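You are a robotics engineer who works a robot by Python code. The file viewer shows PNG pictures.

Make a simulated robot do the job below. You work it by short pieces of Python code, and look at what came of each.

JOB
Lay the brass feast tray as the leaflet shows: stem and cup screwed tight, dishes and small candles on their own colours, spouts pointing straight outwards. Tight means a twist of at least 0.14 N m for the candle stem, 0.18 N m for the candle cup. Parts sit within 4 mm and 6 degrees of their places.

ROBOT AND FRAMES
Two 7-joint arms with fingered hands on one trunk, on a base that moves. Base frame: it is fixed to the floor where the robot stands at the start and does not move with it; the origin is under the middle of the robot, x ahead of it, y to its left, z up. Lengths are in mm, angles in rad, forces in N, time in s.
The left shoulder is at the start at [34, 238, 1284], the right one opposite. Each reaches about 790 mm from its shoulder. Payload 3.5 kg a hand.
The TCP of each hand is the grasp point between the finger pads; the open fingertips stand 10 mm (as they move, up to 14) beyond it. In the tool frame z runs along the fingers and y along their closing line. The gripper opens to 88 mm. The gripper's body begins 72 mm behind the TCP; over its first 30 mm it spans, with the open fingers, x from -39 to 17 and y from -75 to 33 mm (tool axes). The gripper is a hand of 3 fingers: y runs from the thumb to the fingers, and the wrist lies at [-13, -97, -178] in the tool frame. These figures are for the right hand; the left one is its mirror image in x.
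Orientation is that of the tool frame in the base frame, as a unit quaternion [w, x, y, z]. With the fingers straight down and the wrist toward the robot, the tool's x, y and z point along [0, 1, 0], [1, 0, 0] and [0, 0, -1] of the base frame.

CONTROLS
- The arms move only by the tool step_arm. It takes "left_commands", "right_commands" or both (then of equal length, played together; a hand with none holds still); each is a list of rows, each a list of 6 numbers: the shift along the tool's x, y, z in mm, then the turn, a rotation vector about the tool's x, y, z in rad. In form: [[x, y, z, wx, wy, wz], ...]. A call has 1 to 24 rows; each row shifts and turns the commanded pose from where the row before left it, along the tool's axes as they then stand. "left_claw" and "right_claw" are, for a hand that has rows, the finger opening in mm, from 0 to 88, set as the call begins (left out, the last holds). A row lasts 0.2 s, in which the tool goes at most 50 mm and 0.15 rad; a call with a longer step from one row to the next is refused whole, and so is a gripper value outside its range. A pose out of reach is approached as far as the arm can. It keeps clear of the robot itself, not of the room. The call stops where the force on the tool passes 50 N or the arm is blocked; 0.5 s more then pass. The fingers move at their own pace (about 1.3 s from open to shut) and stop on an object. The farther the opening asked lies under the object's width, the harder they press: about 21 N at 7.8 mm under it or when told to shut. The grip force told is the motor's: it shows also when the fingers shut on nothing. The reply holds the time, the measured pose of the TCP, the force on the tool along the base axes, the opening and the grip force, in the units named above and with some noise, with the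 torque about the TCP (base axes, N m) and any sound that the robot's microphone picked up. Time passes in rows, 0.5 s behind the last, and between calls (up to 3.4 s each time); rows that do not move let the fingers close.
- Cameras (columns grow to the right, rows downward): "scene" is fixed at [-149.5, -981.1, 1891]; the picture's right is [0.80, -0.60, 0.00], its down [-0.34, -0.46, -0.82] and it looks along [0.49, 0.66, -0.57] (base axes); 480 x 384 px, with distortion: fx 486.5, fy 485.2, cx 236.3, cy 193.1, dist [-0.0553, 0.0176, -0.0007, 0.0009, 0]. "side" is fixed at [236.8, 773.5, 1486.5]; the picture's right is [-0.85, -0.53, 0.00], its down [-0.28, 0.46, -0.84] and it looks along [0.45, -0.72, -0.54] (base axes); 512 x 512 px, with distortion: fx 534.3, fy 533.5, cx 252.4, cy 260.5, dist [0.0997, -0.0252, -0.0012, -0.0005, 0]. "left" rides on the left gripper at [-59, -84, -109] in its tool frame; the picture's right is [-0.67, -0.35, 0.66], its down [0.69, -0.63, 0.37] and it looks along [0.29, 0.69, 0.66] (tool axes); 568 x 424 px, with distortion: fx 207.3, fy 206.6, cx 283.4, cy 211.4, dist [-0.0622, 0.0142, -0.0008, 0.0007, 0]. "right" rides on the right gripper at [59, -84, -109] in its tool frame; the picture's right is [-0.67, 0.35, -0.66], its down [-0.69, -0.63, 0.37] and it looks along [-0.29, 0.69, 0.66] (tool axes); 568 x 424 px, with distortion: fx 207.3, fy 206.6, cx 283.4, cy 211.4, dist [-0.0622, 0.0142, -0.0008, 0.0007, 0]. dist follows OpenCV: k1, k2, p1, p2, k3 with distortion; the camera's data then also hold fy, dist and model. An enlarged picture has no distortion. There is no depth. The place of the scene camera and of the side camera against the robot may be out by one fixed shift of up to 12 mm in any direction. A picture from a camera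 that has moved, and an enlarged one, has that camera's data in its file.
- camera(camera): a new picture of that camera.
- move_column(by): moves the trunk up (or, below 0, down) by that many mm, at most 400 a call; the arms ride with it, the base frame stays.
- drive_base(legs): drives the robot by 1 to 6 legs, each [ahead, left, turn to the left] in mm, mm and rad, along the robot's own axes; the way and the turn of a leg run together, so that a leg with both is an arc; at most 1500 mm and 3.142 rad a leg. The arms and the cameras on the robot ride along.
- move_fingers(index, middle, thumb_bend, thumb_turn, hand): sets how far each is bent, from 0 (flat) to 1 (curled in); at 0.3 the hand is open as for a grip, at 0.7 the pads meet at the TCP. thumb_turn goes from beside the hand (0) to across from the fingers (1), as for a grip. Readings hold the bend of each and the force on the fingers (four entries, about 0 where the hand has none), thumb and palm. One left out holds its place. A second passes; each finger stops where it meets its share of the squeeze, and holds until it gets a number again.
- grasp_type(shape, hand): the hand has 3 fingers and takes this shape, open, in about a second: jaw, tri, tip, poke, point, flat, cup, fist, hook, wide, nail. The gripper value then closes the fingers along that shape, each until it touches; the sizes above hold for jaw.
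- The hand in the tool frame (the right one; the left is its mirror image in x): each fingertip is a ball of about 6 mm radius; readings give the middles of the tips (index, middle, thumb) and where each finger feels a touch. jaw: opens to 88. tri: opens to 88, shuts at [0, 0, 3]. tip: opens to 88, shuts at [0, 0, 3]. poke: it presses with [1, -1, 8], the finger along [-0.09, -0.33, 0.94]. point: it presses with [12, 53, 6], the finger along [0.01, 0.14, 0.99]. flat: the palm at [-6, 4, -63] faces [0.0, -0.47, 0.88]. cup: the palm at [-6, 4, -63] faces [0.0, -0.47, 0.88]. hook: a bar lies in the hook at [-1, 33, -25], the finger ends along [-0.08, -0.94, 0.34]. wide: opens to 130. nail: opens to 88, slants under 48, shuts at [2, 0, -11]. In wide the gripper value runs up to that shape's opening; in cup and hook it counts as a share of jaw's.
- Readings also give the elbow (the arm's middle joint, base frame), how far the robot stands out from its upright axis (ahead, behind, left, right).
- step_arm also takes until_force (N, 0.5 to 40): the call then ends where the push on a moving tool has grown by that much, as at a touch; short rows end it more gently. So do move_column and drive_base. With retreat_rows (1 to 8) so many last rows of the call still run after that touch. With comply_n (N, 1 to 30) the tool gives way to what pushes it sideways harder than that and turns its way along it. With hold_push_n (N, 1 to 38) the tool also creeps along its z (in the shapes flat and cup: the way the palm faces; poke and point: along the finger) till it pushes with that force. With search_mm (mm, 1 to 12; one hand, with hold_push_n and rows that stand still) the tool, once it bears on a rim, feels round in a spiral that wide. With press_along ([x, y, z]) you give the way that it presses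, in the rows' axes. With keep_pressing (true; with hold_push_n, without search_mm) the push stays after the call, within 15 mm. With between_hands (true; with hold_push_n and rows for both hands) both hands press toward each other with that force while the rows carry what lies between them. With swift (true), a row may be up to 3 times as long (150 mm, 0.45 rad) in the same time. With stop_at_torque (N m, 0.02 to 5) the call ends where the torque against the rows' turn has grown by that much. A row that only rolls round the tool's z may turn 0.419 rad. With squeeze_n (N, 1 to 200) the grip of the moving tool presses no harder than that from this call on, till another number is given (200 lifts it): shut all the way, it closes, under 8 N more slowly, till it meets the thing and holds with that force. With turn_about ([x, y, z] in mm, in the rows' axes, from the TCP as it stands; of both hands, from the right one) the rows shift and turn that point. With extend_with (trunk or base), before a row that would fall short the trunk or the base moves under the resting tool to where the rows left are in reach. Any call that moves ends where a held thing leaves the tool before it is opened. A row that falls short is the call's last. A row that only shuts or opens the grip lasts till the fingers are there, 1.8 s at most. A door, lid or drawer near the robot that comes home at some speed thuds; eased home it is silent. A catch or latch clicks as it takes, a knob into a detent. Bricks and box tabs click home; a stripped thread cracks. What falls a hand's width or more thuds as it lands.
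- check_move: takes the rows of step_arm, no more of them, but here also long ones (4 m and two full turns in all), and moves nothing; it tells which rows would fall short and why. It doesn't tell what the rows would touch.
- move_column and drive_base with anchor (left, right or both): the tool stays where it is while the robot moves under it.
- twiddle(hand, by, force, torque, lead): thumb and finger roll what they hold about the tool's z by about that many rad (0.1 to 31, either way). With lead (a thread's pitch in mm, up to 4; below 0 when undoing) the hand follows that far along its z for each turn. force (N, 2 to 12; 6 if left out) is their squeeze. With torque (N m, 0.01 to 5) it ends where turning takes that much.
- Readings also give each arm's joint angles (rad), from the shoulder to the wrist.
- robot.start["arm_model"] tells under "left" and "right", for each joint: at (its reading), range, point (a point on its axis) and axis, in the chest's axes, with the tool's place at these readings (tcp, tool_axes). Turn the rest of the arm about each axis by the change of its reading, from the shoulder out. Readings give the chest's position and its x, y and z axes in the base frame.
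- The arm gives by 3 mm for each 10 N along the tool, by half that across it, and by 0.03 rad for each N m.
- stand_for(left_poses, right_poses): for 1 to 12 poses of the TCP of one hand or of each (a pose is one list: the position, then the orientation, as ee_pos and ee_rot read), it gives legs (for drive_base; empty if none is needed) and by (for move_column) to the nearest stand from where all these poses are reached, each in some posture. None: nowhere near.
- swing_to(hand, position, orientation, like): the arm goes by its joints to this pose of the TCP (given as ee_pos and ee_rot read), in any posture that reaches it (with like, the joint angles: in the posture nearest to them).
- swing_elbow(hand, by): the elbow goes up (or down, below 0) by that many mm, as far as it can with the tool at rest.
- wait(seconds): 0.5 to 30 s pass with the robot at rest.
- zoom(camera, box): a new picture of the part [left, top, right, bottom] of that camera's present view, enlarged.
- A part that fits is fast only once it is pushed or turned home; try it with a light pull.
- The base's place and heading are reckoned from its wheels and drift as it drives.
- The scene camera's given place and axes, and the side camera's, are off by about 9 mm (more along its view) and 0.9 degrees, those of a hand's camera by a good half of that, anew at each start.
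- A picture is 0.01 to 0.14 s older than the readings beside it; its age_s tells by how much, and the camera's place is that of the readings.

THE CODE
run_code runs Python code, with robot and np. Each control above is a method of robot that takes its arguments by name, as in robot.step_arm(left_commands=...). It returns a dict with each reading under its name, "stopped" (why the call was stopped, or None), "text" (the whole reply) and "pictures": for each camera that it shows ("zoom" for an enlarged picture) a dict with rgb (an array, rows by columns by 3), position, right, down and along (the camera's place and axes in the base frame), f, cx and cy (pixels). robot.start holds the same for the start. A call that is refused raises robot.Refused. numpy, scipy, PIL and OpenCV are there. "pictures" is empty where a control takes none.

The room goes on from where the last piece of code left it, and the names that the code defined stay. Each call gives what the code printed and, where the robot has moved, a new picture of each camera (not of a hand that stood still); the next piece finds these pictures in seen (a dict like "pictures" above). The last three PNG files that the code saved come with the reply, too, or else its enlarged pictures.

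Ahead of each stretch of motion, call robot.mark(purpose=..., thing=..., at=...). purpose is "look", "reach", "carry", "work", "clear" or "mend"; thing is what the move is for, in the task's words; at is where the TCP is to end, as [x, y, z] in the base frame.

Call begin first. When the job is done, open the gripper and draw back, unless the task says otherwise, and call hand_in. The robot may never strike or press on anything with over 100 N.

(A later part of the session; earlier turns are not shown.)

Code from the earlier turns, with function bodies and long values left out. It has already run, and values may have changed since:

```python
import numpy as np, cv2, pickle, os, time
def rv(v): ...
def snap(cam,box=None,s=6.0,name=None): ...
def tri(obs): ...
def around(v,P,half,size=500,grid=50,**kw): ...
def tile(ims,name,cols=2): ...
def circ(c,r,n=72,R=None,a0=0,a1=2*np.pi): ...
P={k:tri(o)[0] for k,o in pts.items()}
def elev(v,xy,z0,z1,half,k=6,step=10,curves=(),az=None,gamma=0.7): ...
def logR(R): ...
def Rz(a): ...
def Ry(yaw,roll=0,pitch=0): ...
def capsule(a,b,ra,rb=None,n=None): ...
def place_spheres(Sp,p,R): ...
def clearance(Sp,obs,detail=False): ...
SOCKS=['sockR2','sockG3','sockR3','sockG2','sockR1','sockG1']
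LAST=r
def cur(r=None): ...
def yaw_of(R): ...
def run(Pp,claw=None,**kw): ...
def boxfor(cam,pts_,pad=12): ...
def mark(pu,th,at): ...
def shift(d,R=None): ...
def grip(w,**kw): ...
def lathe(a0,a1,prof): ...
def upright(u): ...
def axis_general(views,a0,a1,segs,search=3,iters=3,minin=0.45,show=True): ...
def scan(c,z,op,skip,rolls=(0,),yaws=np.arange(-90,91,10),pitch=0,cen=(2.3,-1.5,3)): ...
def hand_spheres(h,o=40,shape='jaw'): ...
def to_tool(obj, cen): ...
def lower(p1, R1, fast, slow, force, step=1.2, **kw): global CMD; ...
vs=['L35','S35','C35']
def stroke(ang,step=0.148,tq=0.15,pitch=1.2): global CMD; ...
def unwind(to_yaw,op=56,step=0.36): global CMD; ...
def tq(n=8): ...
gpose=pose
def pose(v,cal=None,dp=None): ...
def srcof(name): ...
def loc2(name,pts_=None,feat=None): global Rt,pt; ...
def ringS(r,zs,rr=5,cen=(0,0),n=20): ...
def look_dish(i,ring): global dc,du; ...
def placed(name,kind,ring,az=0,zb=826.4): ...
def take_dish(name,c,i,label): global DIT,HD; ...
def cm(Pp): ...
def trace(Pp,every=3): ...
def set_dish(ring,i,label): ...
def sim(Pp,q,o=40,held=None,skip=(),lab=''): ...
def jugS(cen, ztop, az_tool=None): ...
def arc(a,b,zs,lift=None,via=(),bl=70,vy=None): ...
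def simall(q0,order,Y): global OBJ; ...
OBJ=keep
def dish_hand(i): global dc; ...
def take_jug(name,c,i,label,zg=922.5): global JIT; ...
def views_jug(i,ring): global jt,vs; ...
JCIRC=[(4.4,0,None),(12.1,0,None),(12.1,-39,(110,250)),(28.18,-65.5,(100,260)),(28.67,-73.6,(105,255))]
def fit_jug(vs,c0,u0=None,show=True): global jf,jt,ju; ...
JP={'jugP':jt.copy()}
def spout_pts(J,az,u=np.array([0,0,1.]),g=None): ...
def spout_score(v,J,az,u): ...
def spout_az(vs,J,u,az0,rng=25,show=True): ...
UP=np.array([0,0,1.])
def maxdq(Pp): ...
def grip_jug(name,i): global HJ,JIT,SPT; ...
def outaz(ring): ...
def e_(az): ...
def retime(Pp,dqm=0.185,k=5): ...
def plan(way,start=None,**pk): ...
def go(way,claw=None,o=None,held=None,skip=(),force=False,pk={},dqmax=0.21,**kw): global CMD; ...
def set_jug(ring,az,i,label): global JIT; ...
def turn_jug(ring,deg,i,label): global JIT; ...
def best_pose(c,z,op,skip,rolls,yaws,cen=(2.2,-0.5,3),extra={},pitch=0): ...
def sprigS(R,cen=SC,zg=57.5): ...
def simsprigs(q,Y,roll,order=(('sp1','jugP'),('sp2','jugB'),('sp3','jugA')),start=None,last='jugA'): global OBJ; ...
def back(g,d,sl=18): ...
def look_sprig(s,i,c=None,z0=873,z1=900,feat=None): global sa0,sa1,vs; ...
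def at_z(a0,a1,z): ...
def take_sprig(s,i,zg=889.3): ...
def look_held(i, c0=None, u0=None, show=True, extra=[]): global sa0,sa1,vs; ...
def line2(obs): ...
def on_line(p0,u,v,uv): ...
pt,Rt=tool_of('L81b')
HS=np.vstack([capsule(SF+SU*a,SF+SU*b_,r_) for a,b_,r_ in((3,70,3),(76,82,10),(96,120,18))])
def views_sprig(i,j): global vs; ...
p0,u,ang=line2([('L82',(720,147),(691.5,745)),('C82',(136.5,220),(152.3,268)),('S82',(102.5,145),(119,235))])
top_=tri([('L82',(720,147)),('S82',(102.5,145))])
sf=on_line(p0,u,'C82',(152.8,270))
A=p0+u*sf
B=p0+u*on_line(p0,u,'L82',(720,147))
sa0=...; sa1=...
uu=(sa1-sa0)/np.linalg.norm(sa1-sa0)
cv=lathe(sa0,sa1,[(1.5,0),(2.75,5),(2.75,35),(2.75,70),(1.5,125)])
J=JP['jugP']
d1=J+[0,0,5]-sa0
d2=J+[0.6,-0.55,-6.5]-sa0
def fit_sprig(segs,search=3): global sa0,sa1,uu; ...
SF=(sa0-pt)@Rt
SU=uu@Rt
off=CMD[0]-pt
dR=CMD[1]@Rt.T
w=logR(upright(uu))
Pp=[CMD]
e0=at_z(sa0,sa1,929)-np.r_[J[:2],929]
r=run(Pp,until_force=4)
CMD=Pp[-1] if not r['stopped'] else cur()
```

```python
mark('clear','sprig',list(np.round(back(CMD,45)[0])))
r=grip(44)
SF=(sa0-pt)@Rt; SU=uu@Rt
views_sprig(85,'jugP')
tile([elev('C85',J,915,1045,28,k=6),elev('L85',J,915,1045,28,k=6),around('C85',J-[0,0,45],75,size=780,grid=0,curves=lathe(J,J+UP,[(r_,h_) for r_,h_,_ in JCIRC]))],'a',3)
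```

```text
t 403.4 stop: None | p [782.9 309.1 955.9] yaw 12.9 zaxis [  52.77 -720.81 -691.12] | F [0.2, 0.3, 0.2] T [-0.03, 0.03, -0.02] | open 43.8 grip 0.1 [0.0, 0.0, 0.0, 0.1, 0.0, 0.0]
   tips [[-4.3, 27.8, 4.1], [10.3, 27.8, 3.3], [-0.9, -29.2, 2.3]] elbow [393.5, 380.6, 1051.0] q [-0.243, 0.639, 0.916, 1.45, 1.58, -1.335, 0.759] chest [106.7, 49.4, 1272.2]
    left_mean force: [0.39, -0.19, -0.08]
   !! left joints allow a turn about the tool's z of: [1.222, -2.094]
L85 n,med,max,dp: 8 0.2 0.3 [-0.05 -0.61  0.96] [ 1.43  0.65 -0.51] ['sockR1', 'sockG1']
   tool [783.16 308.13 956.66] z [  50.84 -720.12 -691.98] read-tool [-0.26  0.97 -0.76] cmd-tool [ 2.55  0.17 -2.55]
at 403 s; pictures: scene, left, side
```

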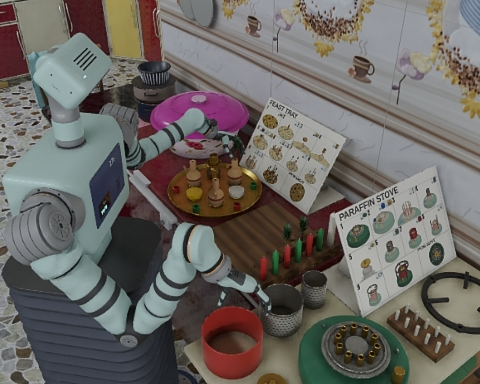

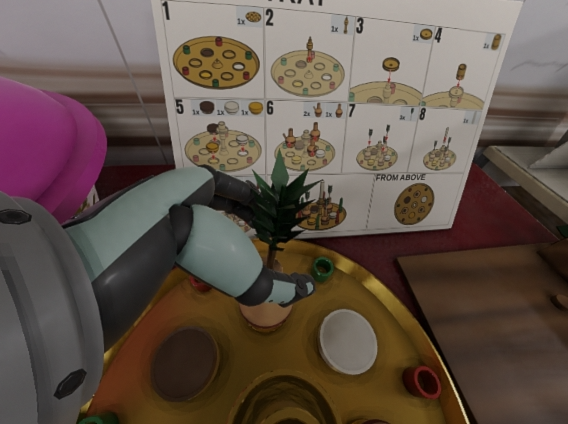

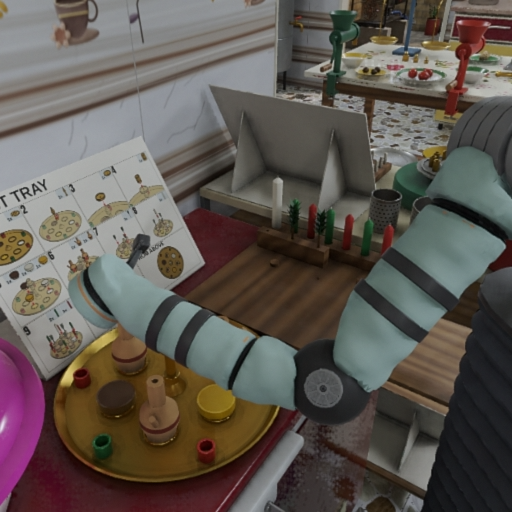

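View /workdir/runs/start0/a.png

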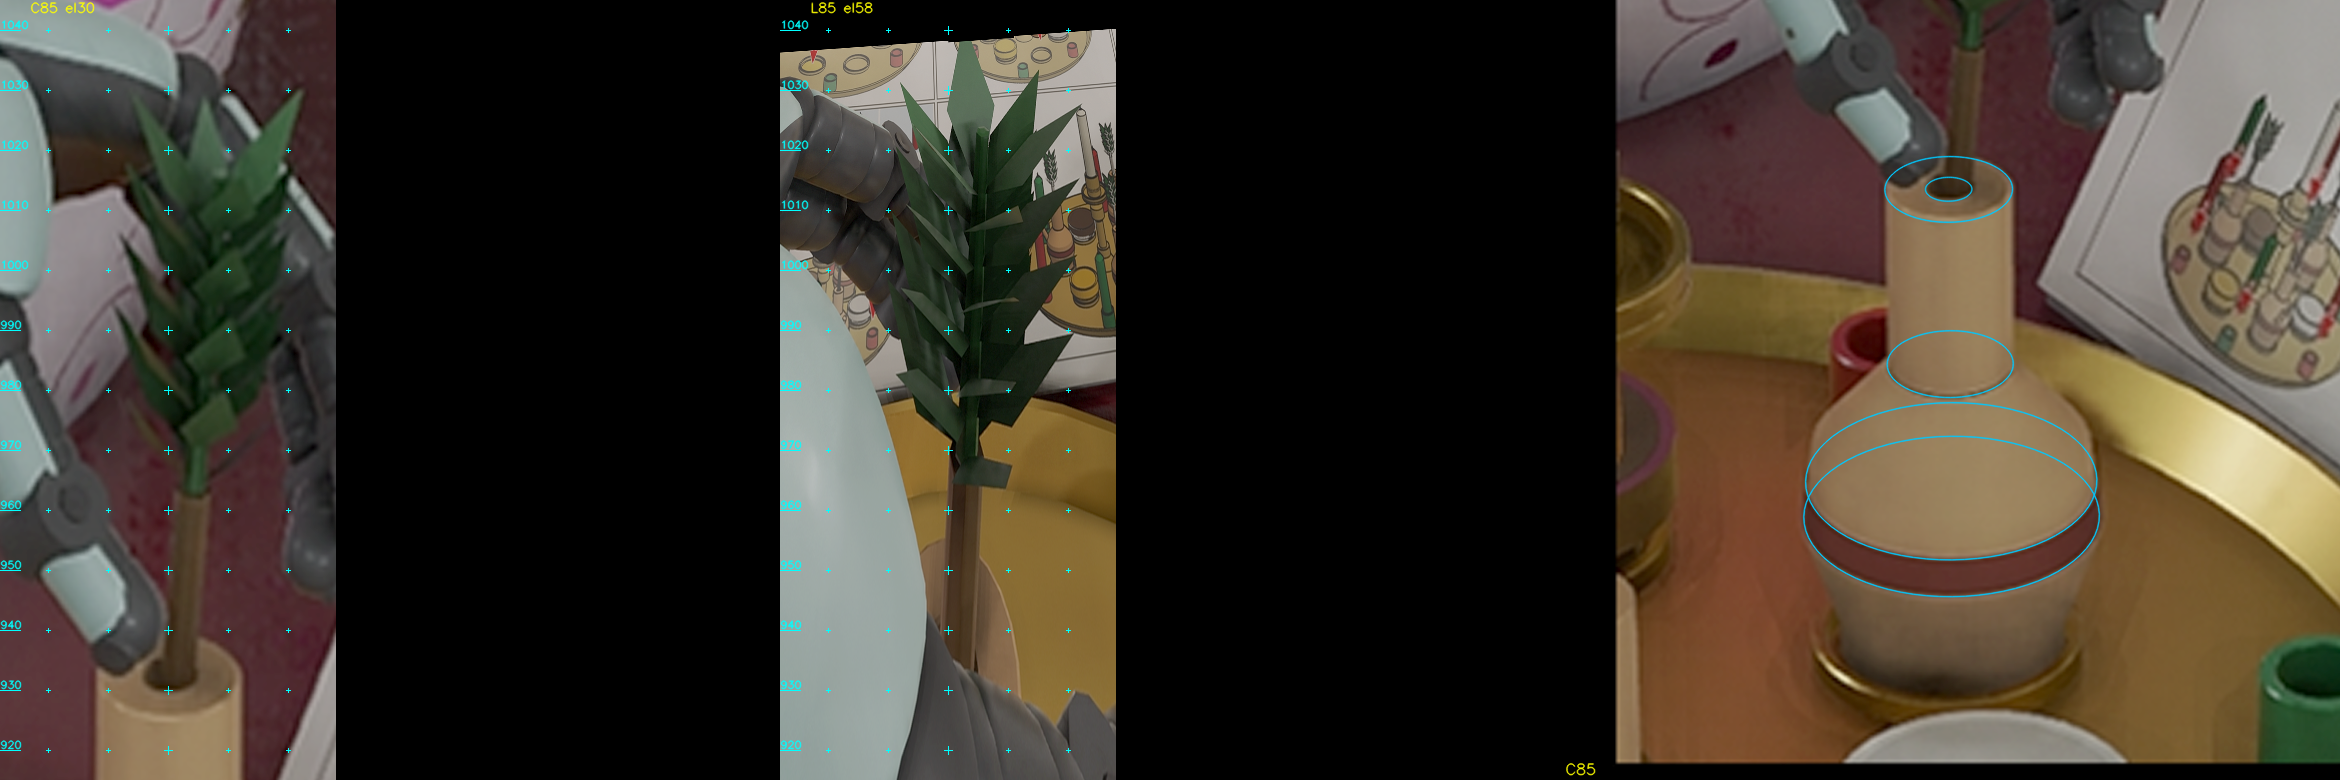

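```python
def sprig_obj(J,m=6): return [(J[0],J[1],5,930,962),(J[0],J[1],10+m/2,962,974),(J[0],J[1],18+m,974,1031)]
OBJ['sjugP']=sprig_obj(JP['jugP'])
VC=(2.3,-1.5,3)
h=gpose(P['sp2'],985,-35,VC)
b0=back(CMD,50,25)
way=[(b0[0],b0[1],25),([735,365,1062],None,45),([690,200,1070],Ry(-15),80),(np.r_[h[0][:2],1035],h[1],(70,30)),(h[0],h[1],0)]
pk=dict(acc=10); Pp=plan(way,**pk); q=sim(Pp,LAST['left_joint angles'],44); sim(Pp[3:-2],LAST['left_joint angles'],44); cm(Pp); trace(Pp,2)
scan(P['sp2'],935,44,('sp2',),yaws=np.arange(-90,31,15))
for j in ('jugB','jugA'): print(j); best_pose(JP[j],1005,40,(j,),(0,),(-45,-30,-15,0,15,30,45),cen=VC)
```

```text
n22 ok=1 {'hand': (-7, 'sjugP', 0), 'arm': (85, 'sjugP', 0), 'held': (999,)} lim (0.3, 4) |q6|>1.33 dq 0.18 elb [ 562.  200. 1111.] [ 0.6  0.8 -0.5  1.7  1.  -1.6  1.2]
         n17 ok=1 {'hand': (3, 'sjugP', 0), 'arm': (103, 'pot', 0), 'held': (999,)} lim (0.3, 4) |q6|>1.40 dq 0.18 elb [ 567.  199. 1119.] [ 0.6  0.8 -0.4  1.7  1.1 -1.6  1.2]
every row is in reach
   [786. 308. 954.] 13 True [-0.23  0.64  0.91  1.43  1.57 -1.33  0.75] [ 398.  377. 1049.]
   [784. 330. 964.] 13 True [-0.25  0.68  0.95  1.39  1.63 -1.36  0.73] [ 399.  387. 1058.]
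   [ 765.  358. 1008.] 10 True [-0.37  0.75  1.    1.49  1.71 -1.46  0.75] [ 388.  417. 1083.]
   [ 735.  349. 1056.] 3 True [-0.5   0.81  1.04  1.73  1.72 -1.55  0.81] [ 372.  444. 1110.]
   [ 715.  290. 1066.] -5 True [-0.53  0.86  0.93  1.99  1.59 -1.59  0.93] [ 376.  450. 1121.]
   [ 699.  215. 1067.] -13 True [-0.47  0.99  0.72  2.18  1.45 -1.66  1.12] [ 412.  446. 1141.]
   [ 696.  135. 1063.] -19 True [-0.26  1.16  0.41  2.22  1.37 -1.71  1.31] [ 473.  419. 1162.]
   [ 703.   55. 1055.] -24 True [ 0.08  1.2   0.04  2.14  1.32 -1.72  1.4 ] [ 526.  368. 1164.]
   [ 710.  -25. 1046.] -28 True [ 0.39  1.07 -0.22  2.    1.26 -1.76  1.4 ] [ 558.  299. 1146.]
   [ 717. -100. 1036.] -33 True [ 0.59  0.91 -0.37  1.81  1.17 -1.75  1.31] [ 571.  229. 1131.]
   [ 720. -134. 1007.] -35 True [ 0.64  0.81 -0.44  1.68  1.07 -1.64  1.23] [ 567.  199. 1118.]
   [ 720. -134.  988.] -35 True [ 0.62  0.79 -0.45  1.66  1.02 -1.59  1.2 ] [ 562.  200. 1111.]
roll 0 -90:6c5 -75:4c6 -60:8c6 -45:8c6 -30:10sp1 -15:6sp1 0:5sp1 15:8sp1 30:14
jugB
  roll 0 -45:[45 a172 m0.69 q-2.1 e1052] -30:[46 a158 m0.58 q-2.1 e1038] -15:[51 a170 m0.48 q-1.8 e1050] 0:[57 a190 m0.40 q-1.7 e1070] 15:[63 a203 m0.35 q-1.6 e1101] 30:[70 a194 m0.33 q-1.7 e1141] 45:[67 a186 m0.32 q-2.0 e1112]
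jugA
  roll 0 -45:[70 a179 m0.34 q-1.2 e1174] -30:[69 a187 m0.26 q-1.3 e1151] -15:[62 a196 m0.20 q-1.3 e1190] 0:[55 a203 m0.16 q-1.4 e1232] 15:[48 a210 m0.15 q-1.6 e1263] 30:[43 a216 m0.16 q-1.7 e1313] 45:[40 a98 m0.16 q-2.7 e978]
at 403 s; pictures: scene, side
```

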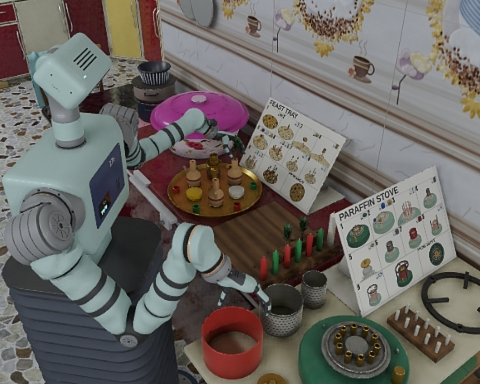

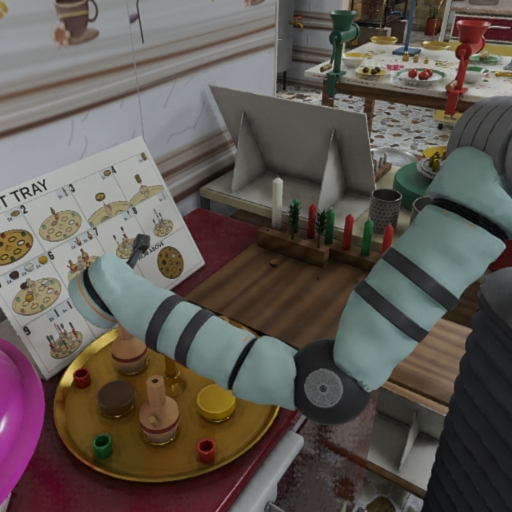

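```python
h=gpose(P['sp2'],982,-32,VC); b0=back(CMD,68,20)
way=[(b0[0],b0[1],18),([730,378,1058],None,45),([685,200,1066],Ry(-15),80),(np.r_[h[0][:2],1035],h[1],(70,30)),(h[0],h[1],0)]
Pp=plan(way,**pk); sim(Pp[3:-2],LAST['left_joint angles'],42); sim(Pp[:5],LAST['left_joint angles'],42,skip=('sjugP',))
mark('clear','sprig',list(np.round(b0[0])))
OBJ['sjugP']=sprig_obj(JP['jugP'],0); Pp=plan(way,**pk); sim(Pp[:5],LAST['left_joint angles'],42); print(len(Pp)-1)
```

```text
n17 ok=1 {'hand': (6, 'sjugP', 0), 'arm': (90, 'pot', 0), 'held': (999,)} lim (0.28, 4) |q6|>1.39 dq 0.19 elb [ 567.  197. 1118.] [ 0.6  0.8 -0.4  1.7  1.  -1.7  1.3]
         n4 ok=1 {'hand': (16, 'jugP', 0), 'arm': (87, 'cup', 0), 'held': (999,)} lim (0.8, 1) |q6|>1.33 dq 0.07 elb [ 391.  415. 1082.] [-0.3  0.8  1.   1.4  1.7 -1.5  0.7]
         n4 ok=1 {'hand': (-1, 'sjugP', 0), 'arm': (87, 'cup', 0), 'held': (999,)} lim (0.8, 1) |q6|>1.33 dq 0.07 elb [ 391.  415. 1082.] [-0.3  0.8  1.   1.4  1.7 -1.5  0.7]
22
at 403 s; pictures: none, as the robot has not moved
```

```python
cl=[round(clearance(place_spheres(hand_spheres('left',42),p_,R_),{'s':OBJ['sjugP']},True)[0]) for p_,R_ in Pp]; print(cl)
assert min(cl[3:])>=10 and min(cl)>=-2
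mark('reach','sprig',list(np.round(h[0])))
r=go(way,claw=41,skip=('sjugP',),pk=pk); OBJ['sjugP']=sprig_obj(JP['jugP'])
def placed_sprig(j,i):
    J=JP[j]; pts=[J-[0,0,100],J+[0,0,100]]
    snap('scene',boxfor('scene',pts,pad=22),name='C%d%s'%(i,j)); snap('side',boxfor('side',pts,pad=30),name='S%d%s'%(i,j)); v2=['C%d%s'%(i,j),'S%d%s'%(i,j)]
    fit_jug(v2,J,UP,show=False); print('jug moved',jt-J)
    a0,a1=axis_general(v2,J-[0,0,40],J+[0,0,85.7],[(43,69,2.75)],search=5,minin=0.3)
    print('lean %.1f'%np.degrees(np.arccos((a1-a0)[2]/125.7)),'foot off',a0-J)
    tile([elev(v,J,915,1040,28,k=5,curves=lathe(a0,a1,[(2.75,70.5),(1.5,125)])) for v in v2],'b',2)
placed_sprig('jugP',86)
c=P['sp2']; A=np.r_[c[:2],873]
loc2('L86',pts_=[A,A+[0,0,95]],feat=SOCKS)
snap('scene',boxfor('scene',[A,A+[0,0,100]],pad=16),name='C86'); snap('side',boxfor('side',[A,A+[0,0,100]],pad=20),name='S86'); vs=['L86','C86','S86']
sa0,sa1=axis_general(vs,A,A+[0,0,83.5],[(2,27,2.75)],search=4,minin=0.4)
tile([around(v,(sa0+sa1)/2,55,size=500,grid=0,gamma=0.6,curves=lathe(sa0,sa1,[(2.75,0),(2.75,28.5),(1.5,83.5)])) for v in vs],'a',3)
```

```text
[-1, 0, 0, 12, 31, 28, 26, 25, 27, 48, 84, 124, 163, 203, 239, 270, 299, 330, 358, 376, 378, 373, 371]
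rows 22 ik True {'hand': (7.9, 'sp2', 'row22', 20), 'arm': (87.2, 'cup', 'row0', 1), 'held': (999,)} end elbow [ 561.82  197.76 1109.93] q [ 0.62  0.79 -0.46  1.66  1.   -1.62  1.27]
   max dq 0.19
t 408.2 stop: None | p [ 716.8 -134.3  987.5] yaw -32.1 zaxis [    0.     0. -1000.] | F [0.6, -0.7, 0.5] T [0.01, 0.02, 0.0] | open 41.3 grip 0.0 [0.0, 0.1, 0.0, 0.0, 0.0, 0.0]
   tips [[-4.8, 25.9, 2.8], [9.8, 26.2, 3.3], [0.1, -26.9, 2.2]] elbow [558.0, 197.9, 1106.6] q [0.599, 0.766, -0.428, 1.689, 0.991, -1.655, 1.274] chest [106.7, 47.0, 1272.7]
   !! left joints allow a turn about the tool's z of: [2.094, -1.92]
   err [-3.65 -0.12  2.5 ] [ 0.    0.   -1.79]
   body [778.64 320.65 931.83] tilt [ 4.41 -4.11] [('C86jugP', 4.4, 0.12), ('C86jugP', 12.1, 0.22), ('C86jugP', 12.1, 0.89), ('C86jugP', 28.18, 1.0), ('C86jugP', 28.67, 1.0), ('S86jugP', 4.4, 0.7), ('S86jugP', 12.1, 0.74), ('S86jugP', 12.1, 0.11), ('S86jugP', 28.18, 1.0), ('S86jugP', 28.67, 1.0)]
top [778.64 320.65 931.83] foot [778.17 321.09 825.83] tilt deg 0.35
jug moved [ 0.2  -0.08 -0.16]
   C86jugP (43, 69, 2.75) off [0.05 0.77] dr 0.00 inl 0.23 X
   S86jugP (43, 69, 2.75) off [ 0.02 -0.01] dr -0.07 inl 0.79 
   axis [778.24 320.51 891.98] [ 777.43  319.55 1017.67] dir [ -6.43  -7.65 999.95]
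lean 0.6 foot off [ -0.2   -0.23 -40.  ]
   (no features) tool [ 716.96 -134.64  987.36] cmd-tool [ 3.49  0.46 -2.36]
   L86 (2, 27, 2.75) off [ 0.01 -0.02] dr -0.09 inl 0.69 
   C86 (2, 27, 2.75) off [-0.04  0.12] dr -0.05 inl 0.90 
   S86 (2, 27, 2.75) off [-0.18 -1.21] dr 0.01 inl 0.00 X
   axis [ 721.15 -130.68  872.99] [ 721.88 -130.7   956.49] dir [  8.76  -0.29 999.96]
at 408 s; pictures: scene, left, side, b.png, a.png
```

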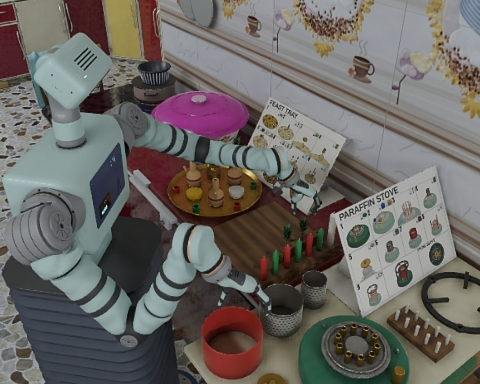

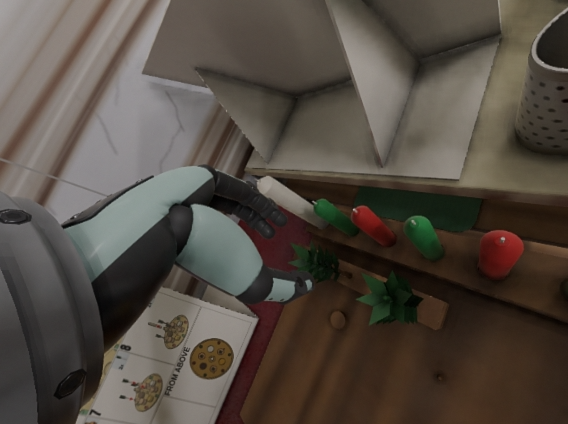

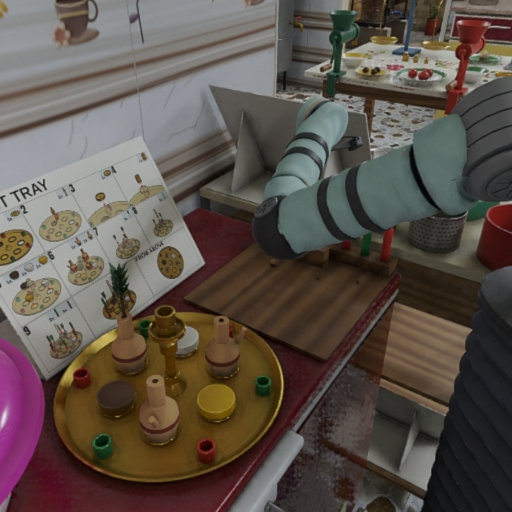

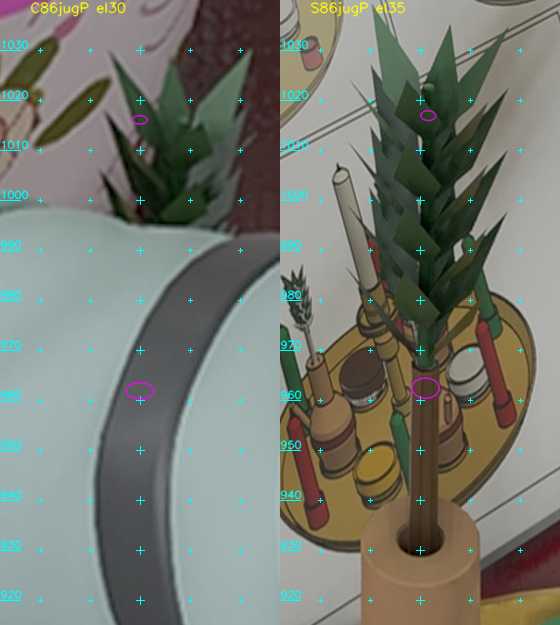

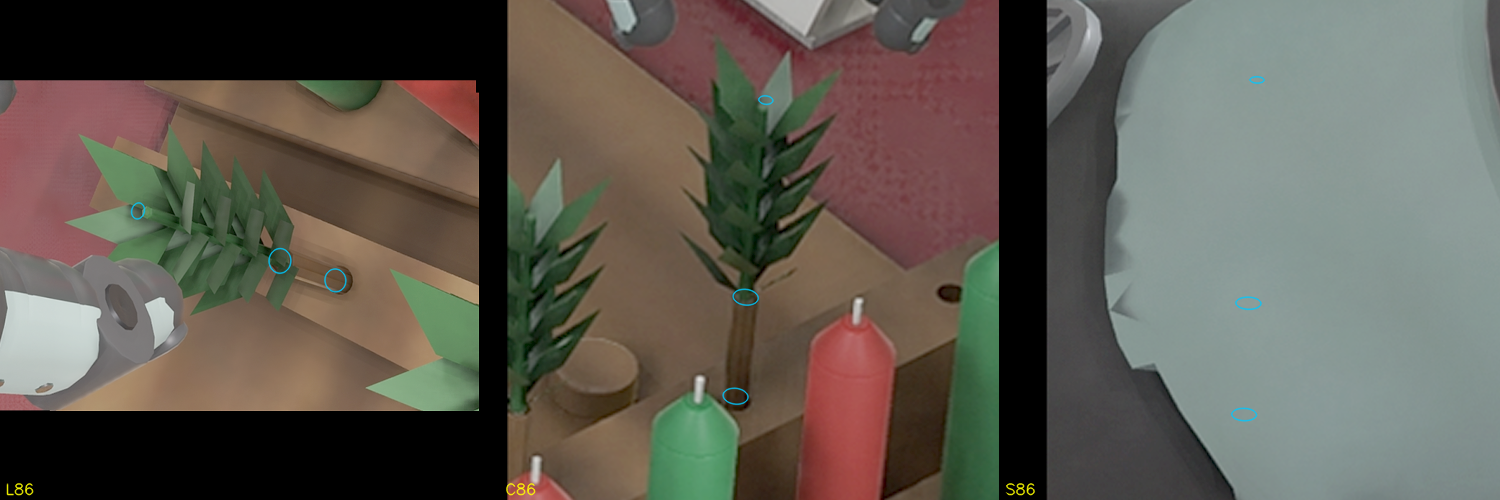

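```python
def take_top(s,i,c,zg=934.0,sq=7):
    d=to_tool(np.r_[c[:2],zg],VC); print(d)
    mark('reach','sprig',list(np.round(CMD[0]+d)))
    go([(CMD[0]+[d[0],d[1],-8],CMD[1],5),shift(d)+(0,)],skip=(s,),pk=dict(acc=6,vmax=16))
    r=grip(0,squeeze_n=sq)
    A=np.r_[c[:2],873]
    loc2('L%d'%i,pts_=[A,A+[0,0,95]],feat=SOCKS); snap('scene',boxfor('scene',[A,A+[0,0,100]],pad=16),name='C%d'%i)
    tile([around(v+str(i),A+[0,0,50],55,size=600,grid=0,gamma=0.6,curves=lathe(A,A+UP,[(2.75,0),(2.75,28.5),(1.5,83.5)])) for v in 'LC'],'a',2)
take_top('sp2',87,at_z(sa0,sa1,915))
```

```text
[  4.6    1.21 -50.36]
rows 6 ik True {'hand': (12.6, 'c6', 'row6', 35), 'arm': (105.7, 'sp1', 'row6', 0), 'held': (999,)} end elbow [ 546.57  196.28 1089.39] q [ 0.56  0.73 -0.47  1.56  0.87 -1.46  1.19]
   max dq 0.04
t 409.8 stop: None | p [ 722.5 -132.4  935.1] yaw -32.1 zaxis [    0.     0. -1000.] | F [0.3, 0.4, -0.1] T [0.0, -0.01, 0.01] | open 41.3 grip 0.0 [0.1, 0.0, 0.0, 0.0, 0.0, 0.1]
   tips [[-4.8, 25.9, 2.8], [9.8, 26.2, 3.3], [0.1, -26.9, 2.2]] elbow [545.8, 198.8, 1090.2] q [0.548, 0.73, -0.468, 1.595, 0.867, -1.484, 1.204] chest [106.7, 47.0, 1272.7]
   !! left joints allow a turn about the tool's z of: [1.92, -1.92]
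   err [-2.55  0.57  0.46] [ 0.    0.   -1.79]
t 411.1 stop: None | p [ 722.4 -132.7  934.7] yaw -32.1 zaxis [    0.     0. -1000.] | F [0.5, 0.0, 0.6] T [0.02, 0.0, -0.02] | open 23.1 grip 3.3 [0.8, 0.7, 0.0, 0.1, 1.6, 0.0]
   tips [[-5.3, 17.8, 3.8], [9.0, 16.1, 2.9], [-0.1, -20.8, 3.2]] elbow [545.8, 198.8, 1090.2] q [0.55, 0.73, -0.468, 1.593, 0.866, -1.484, 1.204] chest [106.6, 47.1, 1272.7]
    left_mean force: [0.01, 0.01, 0.28]
    left_touch: [[-5.4, 12.7, 3.2], [7.4, 10.6, 2.6], [-0.9, -15.0, 2.5]]
   !! left joints allow a turn about the tool's z of: [1.92, -1.92]
   (no features) tool [ 722.56 -132.68  935.65] cmd-tool [ 2.49 -0.29 -1.02]
at 411 s; pictures: scene, left, side, a.png
```

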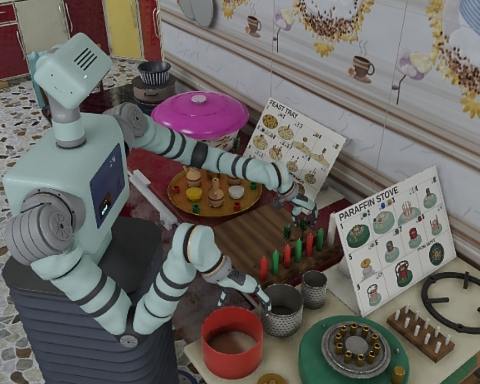

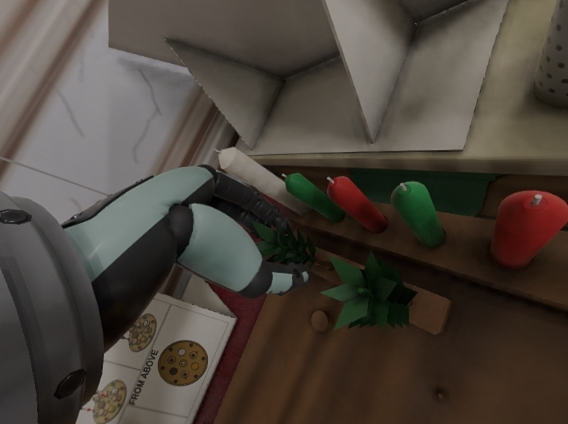

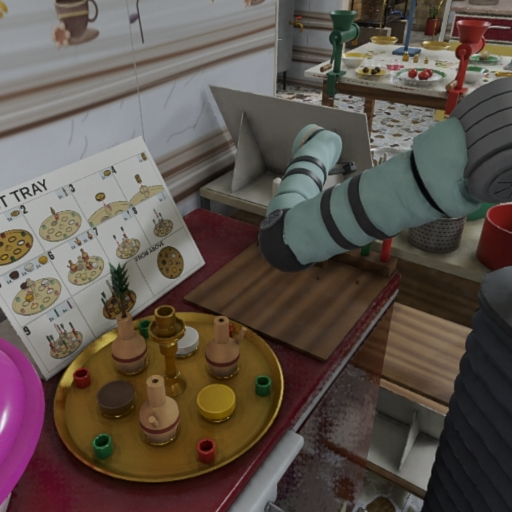

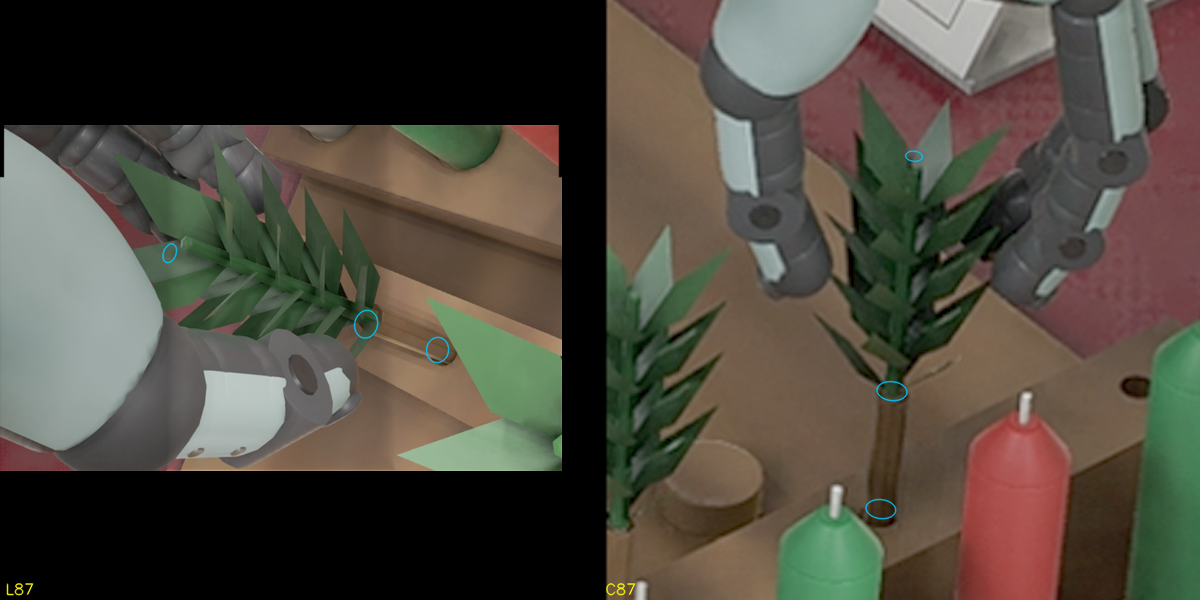

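```python
mark('carry','sprig',list(np.round(CMD[0]+[0,0,60])))
Pp=[CMD,CMD,CMD]+plan([(CMD[0]+[0,0,58],CMD[1],0)],acc=4,vmax=14)[1:]
r=run(Pp); CMD=Pp[-1]
SF=np.array([2.3,-1.7,935.0-831]); SU=np.array([0,0,-1.])
def views_top(i,extra=[],low=15):
    global vs
    p,R=cur(); A=p+R@SF; B=A+R@SU*125
    loc2('L%d'%i,pts_=[A-[0,0,low],(A+B)/2,B]+extra,feat=SOCKS)
    snap('scene',boxfor('scene',[A-[0,0,low+10],B],pad=16),name='C%d'%i); snap('side',boxfor('side',[A-[0,0,low+10],B],pad=22),name='S%d'%i); vs=['L%d'%i,'C%d'%i,'S%d'%i]
def fit_top(search=5,seg=(8,68,2.75),J=None):
    global sa0,sa1,uu
    A=pt+Rt@SF; sa0,sa1=axis_general(vs,A,A+Rt@SU*125.7,[seg],search=search,minin=0.4); uu=(sa1-sa0)/125.7
    print('foot',sa0,'in tool',(sa0-pt)@Rt,'lean',np.degrees(np.arccos(uu[2])), '' if J is None else ('foot off hole',sa0-J))
    cv=lathe(sa0,sa1,[(1.5,0),(2.75,35),(2.75,70.5),(1.5,125)])+([] if J is None else [circ(J,4.4)])
    tile([around(v,sa0+uu*45,70,size=520,grid=0,gamma=0.55,curves=cv) for v in vs],'a',3)
views_top(88); fit_top()
```

```text
t 413.2 stop: None | p [ 721.8 -133.   993.4] yaw -32.1 zaxis [    2.72    -0.78 -1000.  ] | F [-0.2, 0.7, -0.3] T [0.02, -0.02, 0.01] | open 23.4 grip 7.0 [4.9, 1.4, 0.0, 0.1, 6.3, 0.0]
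   tips [[-6.1, 17.6, 3.1], [9.0, 16.1, 2.9], [-0.3, -19.1, 2.0]] elbow [558.8, 196.9, 1107.2] q [0.606, 0.771, -0.41, 1.688, 1.009, -1.669, 1.264] chest [106.7, 47.0, 1272.7]
    left_touch: [[-4.8, 14.5, 2.9], [7.1, 11.9, 2.7], [-1.2, -14.7, 2.1]]
   !! left joints allow a turn about the tool's z of: [2.094, -1.92]
   err [-3.25 -0.03  0.76] [-0.78 -2.72 -1.79]
   (no features) tool [ 722.35 -133.4   994.19] cmd-tool [ 2.7   0.43 -1.55]
   L88 (8, 68, 2.75) off [0.   0.02] dr -0.04 inl 0.62 
   C88 (8, 68, 2.75) off [-0.   -0.09] dr -0.03 inl 0.92 
   S88 (8, 68, 2.75) off [-0.88  0.44] dr -0.00 inl 0.00 X
   axis [ 720.08 -130.58  890.2 ] [ 720.81 -135.04 1015.81] dir [  5.76 -35.5  999.35]
foot [ 720.08 -130.58  890.2 ] in tool [  1.01  -3.63 103.98] lean 2.0611471720973635
at 413 s; pictures: scene, left, side, a.png
```

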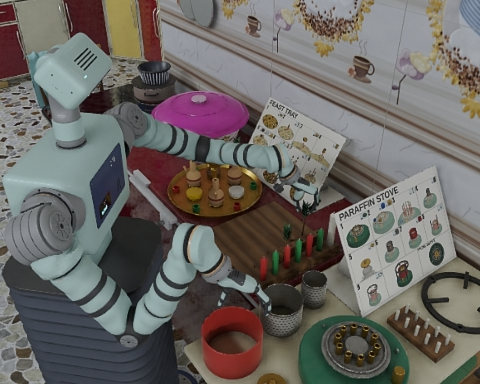

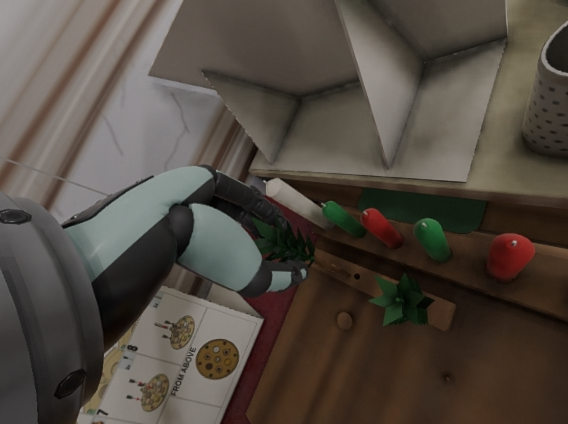

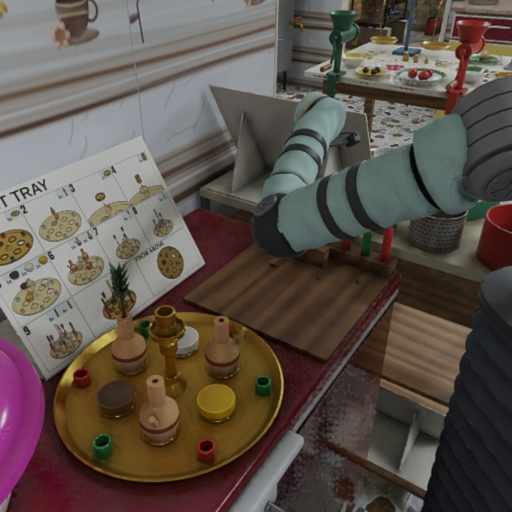

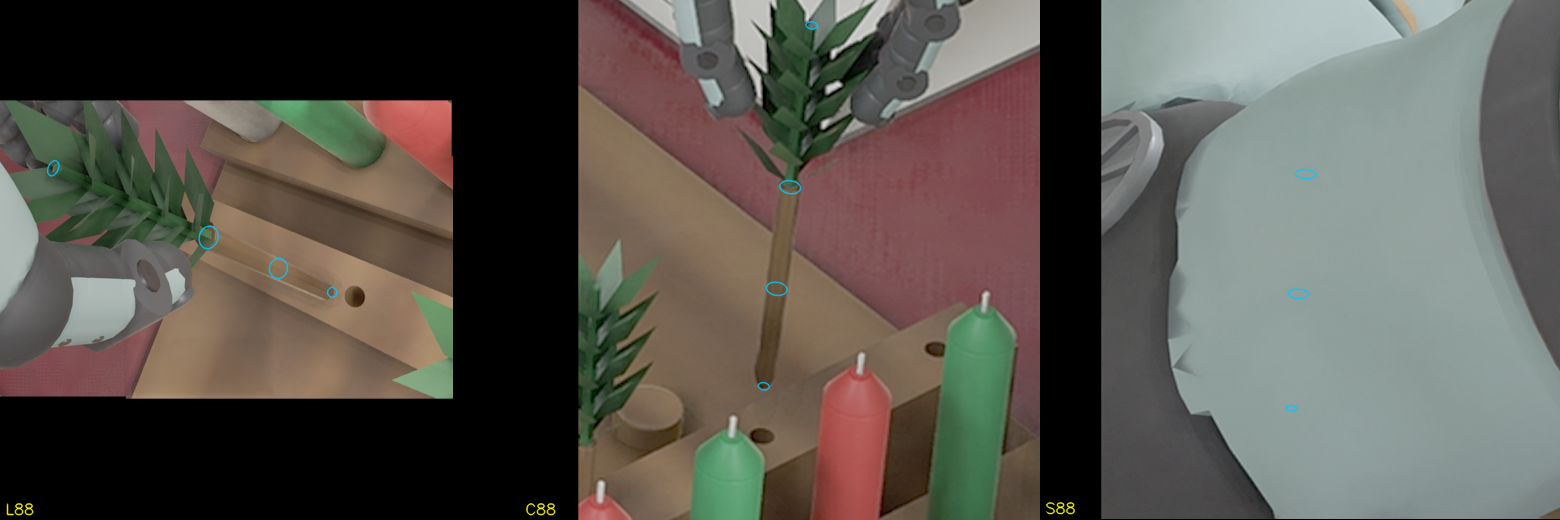

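```python
OBJ.pop('sp2')
def carry_top(J,yaw,vias,hov=12,zt=None,pk=dict(acc=9)):
    global SF,SU,HS
    SF=(sa0-pt)@Rt; SU=uu@Rt
    HS=np.vstack([capsule(SF+SU*a,SF+SU*b_,r_) for a,b_,r_ in((3,70,3),(76,82,10),(96,120,18))])
    R1=upright(uu)@CMD[1]; R1=Rz(np.radians(yaw-yaw_of(R1)))@R1; p1=J+[0,0,hov]-R1@SF+[2.3,0.3,-1.0]
    way=vias+[(p1+[0,0,9],R1,(25,6)),(p1,R1,0)]
    Pp=plan(way,**pk); sim(Pp,LAST['left_joint angles'],24,HS); sim(Pp[2:-3],LAST['left_joint angles'],24,HS); cm(Pp); return way,p1
J=JP['jugB']
way,p1=carry_top(J,10,[([712,-60,1040],None,50),([672,70,1058],None,70),([622,250,1058],Ry(-12),70),([612,350,1058],None,40)])
```

```text
n20 ok=1 {'hand': (35, 'sp1', 0), 'arm': (140, 'cup', 4), 'held': (11, 'jugB', 20)} lim (0.08, 4) |q6|>1.56 dq 0.19 elb [ 276.  470. 1138.] [-0.8  0.7  1.1  2.2  1.3 -1.6  1. ]
         n15 ok=1 {'hand': (43, 'sp1', 0), 'arm': (140, 'cup', 2), 'held': (24, 'jugA', 11)} lim (0.08, 4) |q6|>1.58 dq 0.19 elb [ 269.  473. 1146.] [-0.9  0.7  1.1  2.3  1.4 -1.6  1. ]
every row is in reach
at 413 s; pictures: scene, side
```

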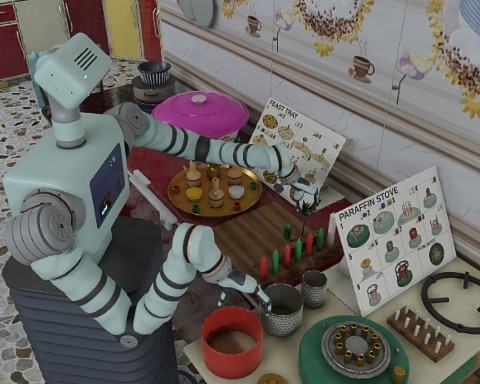

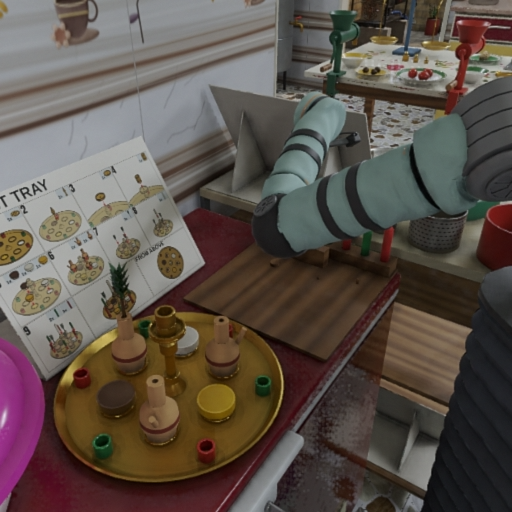

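```python
way,p1=carry_top(J,-8,[([712,-60,1040],None,50),([672,70,1058],None,70),([624,250,1058],Ry(-26),70),([614,350,1058],None,40)])
mark('carry','sprig',list(np.round(p1-[0,0,50])))
r=go(way,held=HS,pk=dict(acc=9))
views_top(89,[J]); fit_top(J=J)
```

```text
n20 ok=1 {'hand': (35, 'sp1', 0), 'arm': (140, 'cup', 4), 'held': (11, 'jugB', 20)} lim (0.14, 4) |q6|>1.44 dq 0.19 elb [ 274.  473. 1144.] [-0.8  0.7  1.1  2.1  1.6 -1.4  0.5]
         n15 ok=1 {'hand': (43, 'sp1', 0), 'arm': (140, 'cup', 2), 'held': (23, 'jugA', 11)} lim (0.14, 4) |q6|>1.46 dq 0.19 elb [ 267.  476. 1151.] [-0.9  0.7  1.1  2.2  1.6 -1.5  0.6]
every row is in reach
rows 20 ik True {'hand': (35.3, 'sp1', 'row0', 20), 'arm': (140.4, 'cup', 'row4', 12), 'held': (10.5, 'jugB', 'row20', 0)} end elbow [ 273.69  472.75 1144.38] q [-0.85  0.67  1.1   2.06  1.56 -1.44  0.52]
   max dq 0.19
t 418.3 stop: None | p [ 641.3  402.5 1047.5] yaw -8.3 zaxis [  21.84  -31.36 -999.27] | F [0.1, -0.3, -0.1] T [-0.01, -0.01, 0.01] | open 23.6 grip 7.1 [5.2, 0.8, 0.1, 0.1, 5.8, 0.0]
   tips [[-4.7, 16.8, 2.8], [9.7, 15.6, 2.8], [-1.4, -18.9, 1.7]] elbow [273.7, 467.4, 1132.8] q [-0.812, 0.639, 1.127, 2.084, 1.574, -1.511, 0.527] chest [107.0, 49.8, 1274.4]
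    left_touch: [[-4.9, 13.1, 2.0], [6.9, 11.3, 3.7], [-0.8, -13.7, 2.2]]
   !! left joints allow a turn about the tool's z of: [1.92, -1.571]
   err [-3.78  0.12  0.53] [-1.17 -2.28 -4.46]
L89 n,med,max,dp: 14 0.09 0.4 [ 0.44 -0.34  0.14] [-0.09  0.49 -0.01] ['sockR2', 'sockG3', 'sockR3', 'sockG2', 'sockR1', 'sockG1']
   tool [ 641.84  402.07 1049.02] z [  20.73  -30.75 -999.31] read-tool [-0.54  0.43 -1.52] cmd-tool [ 3.25  0.31 -2.05]
   L89 (8, 68, 2.75) off [-0.01 -0.  ] dr -0.17 inl 1.00 
   C89 (8, 68, 2.75) off [0.35 0.55] dr 0.06 inl 0.73 
   S89 (8, 68, 2.75) off [0.01 0.01] dr -0.02 inl 0.98 
   axis [641.28 400.29 944.99] [ 641.22  400.84 1070.69] dir [ -0.43   4.41 999.99]
foot [641.28 400.29 944.99] in tool [  1.01  -2.89 104.  ] lean 0.2536390957867637 ('foot off hole', array([-0.11, -0.17, 13.05]))
at 418 s; pictures: scene, left, side, a.png
```

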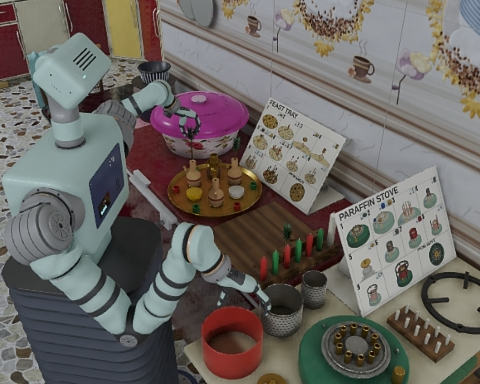

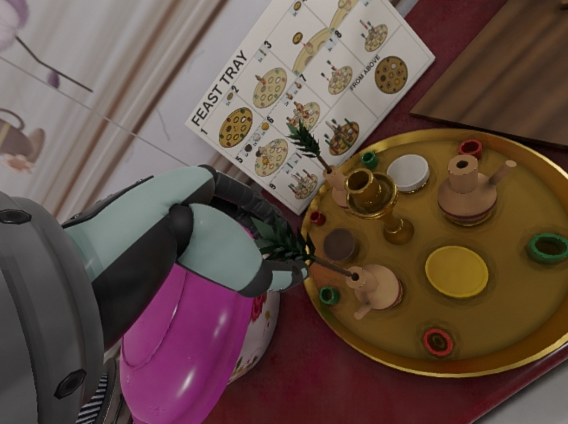

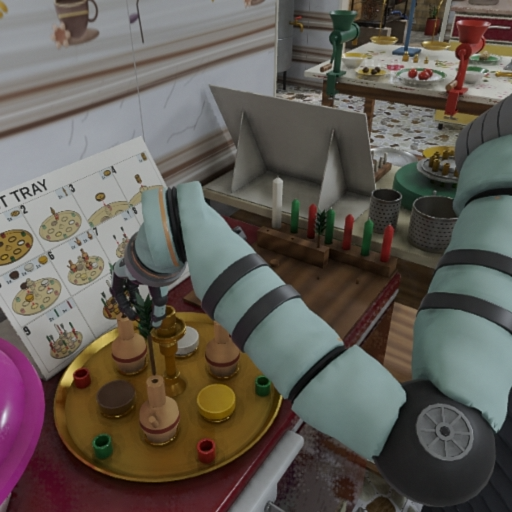

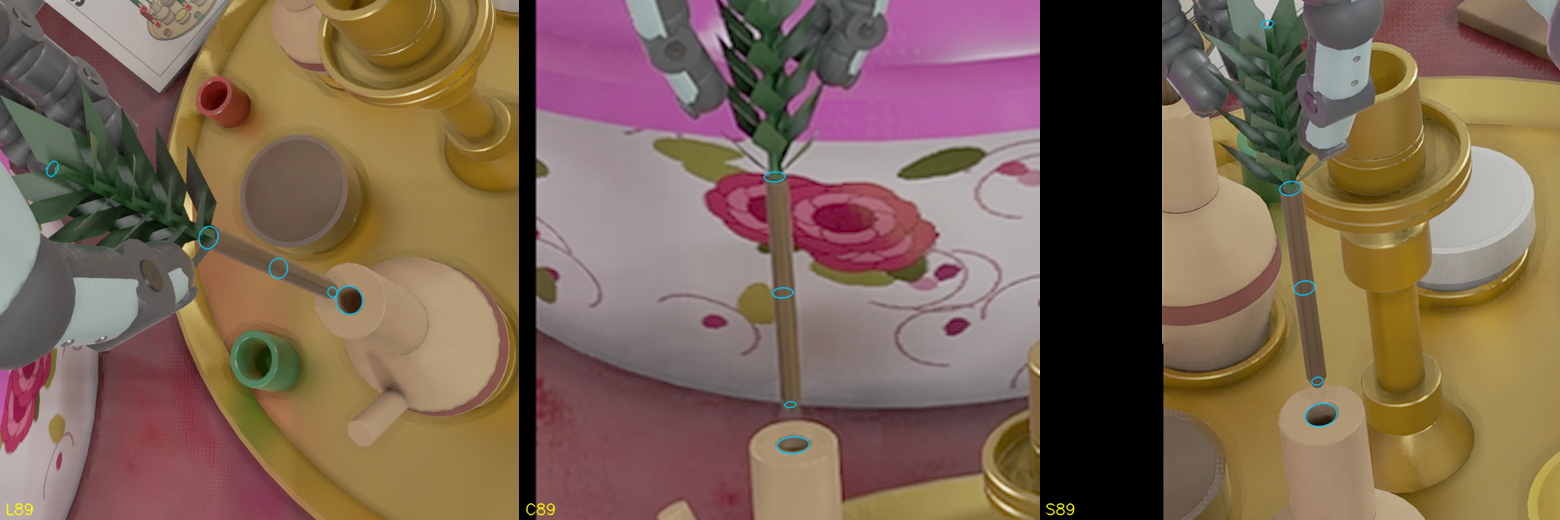

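```python
def insert_top(J,i):
    global SF,SU
    SF=(sa0-pt)@Rt; SU=uu@Rt
    d=np.r_[(J-at_z(sa0,sa1,sa0[2]+12))[:2],0]; hh=sa0[2]-932+38
    mark('work','sprig',list(np.round(CMD[0]+d-[0,0,hh])))
    r=lower(CMD[0]+d-[0,0,3],CMD[1],hh-3-4,4,2.5,step=2)
    views_top(i,[J],low=0); fit_top(search=3,seg=(43,68,2.75),J=J); print('axis at rim',at_z(sa0,sa1,932)-J)
insert_top(J,90)
```

```text
t 422.3 stop: None | p [641.7 401.8 998.2] yaw -8.2 zaxis [  19.03  -31.12 -999.33] | F [0.3, -0.3, 0.3] T [0.02, 0.0, 0.02] | open 23.3 grip 6.8 [5.2, 1.1, 0.0, 0.0, 6.0, 0.0]
   tips [[-4.7, 16.8, 2.8], [10.0, 16.1, 3.7], [0.3, -18.9, 1.8]] elbow [266.8, 443.6, 1098.1] q [-0.731, 0.538, 1.042, 2.037, 1.449, -1.449, 0.41] chest [106.9, 49.7, 1274.8]
    left_touch: [[-4.7, 13.6, 2.9], [7.7, 12.2, 3.2], [-0.2, -14.1, 1.8]]
   !! left joints allow a turn about the tool's z of: [4.538, -3.491]
   err [-3.5  -0.7   2.22] [-0.96  0.57 -2.99]
L90 n,med,max,dp: 12 0.18 0.5 [-0.22  1.12  0.19] [-0.8  -1.21 -0.95] ['sockR2', 'sockG3', 'sockR3', 'sockG1']
   tool [642.15 402.58 998.65] z [  21.17  -30.69 -999.3 ] read-tool [-0.45 -0.78 -0.45] cmd-tool [ 3.04 -0.08 -2.67]
   L90 (43, 68, 2.75) off [ 0.34 -0.4 ] dr -0.08 inl 0.52 
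   C90 (43, 68, 2.75) off [ 0.09 -0.03] dr -0.02 inl 0.75 
   S90 (43, 68, 2.75) off [-0. -0.] dr 0.00 inl 1.00 
   axis [642.72 400.3  894.62] [ 641.09  402.35 1020.29] dir [-12.93  16.29 999.78]
foot [642.72 400.3  894.62] in tool [  0.68  -1.75 104.04] lean 1.1917557748457719 ('foot off hole', array([  1.33,  -0.15, -37.33]))
axis at rim [0.85 0.46 0.06]
at 422 s; pictures: scene, left, side, a.png
```

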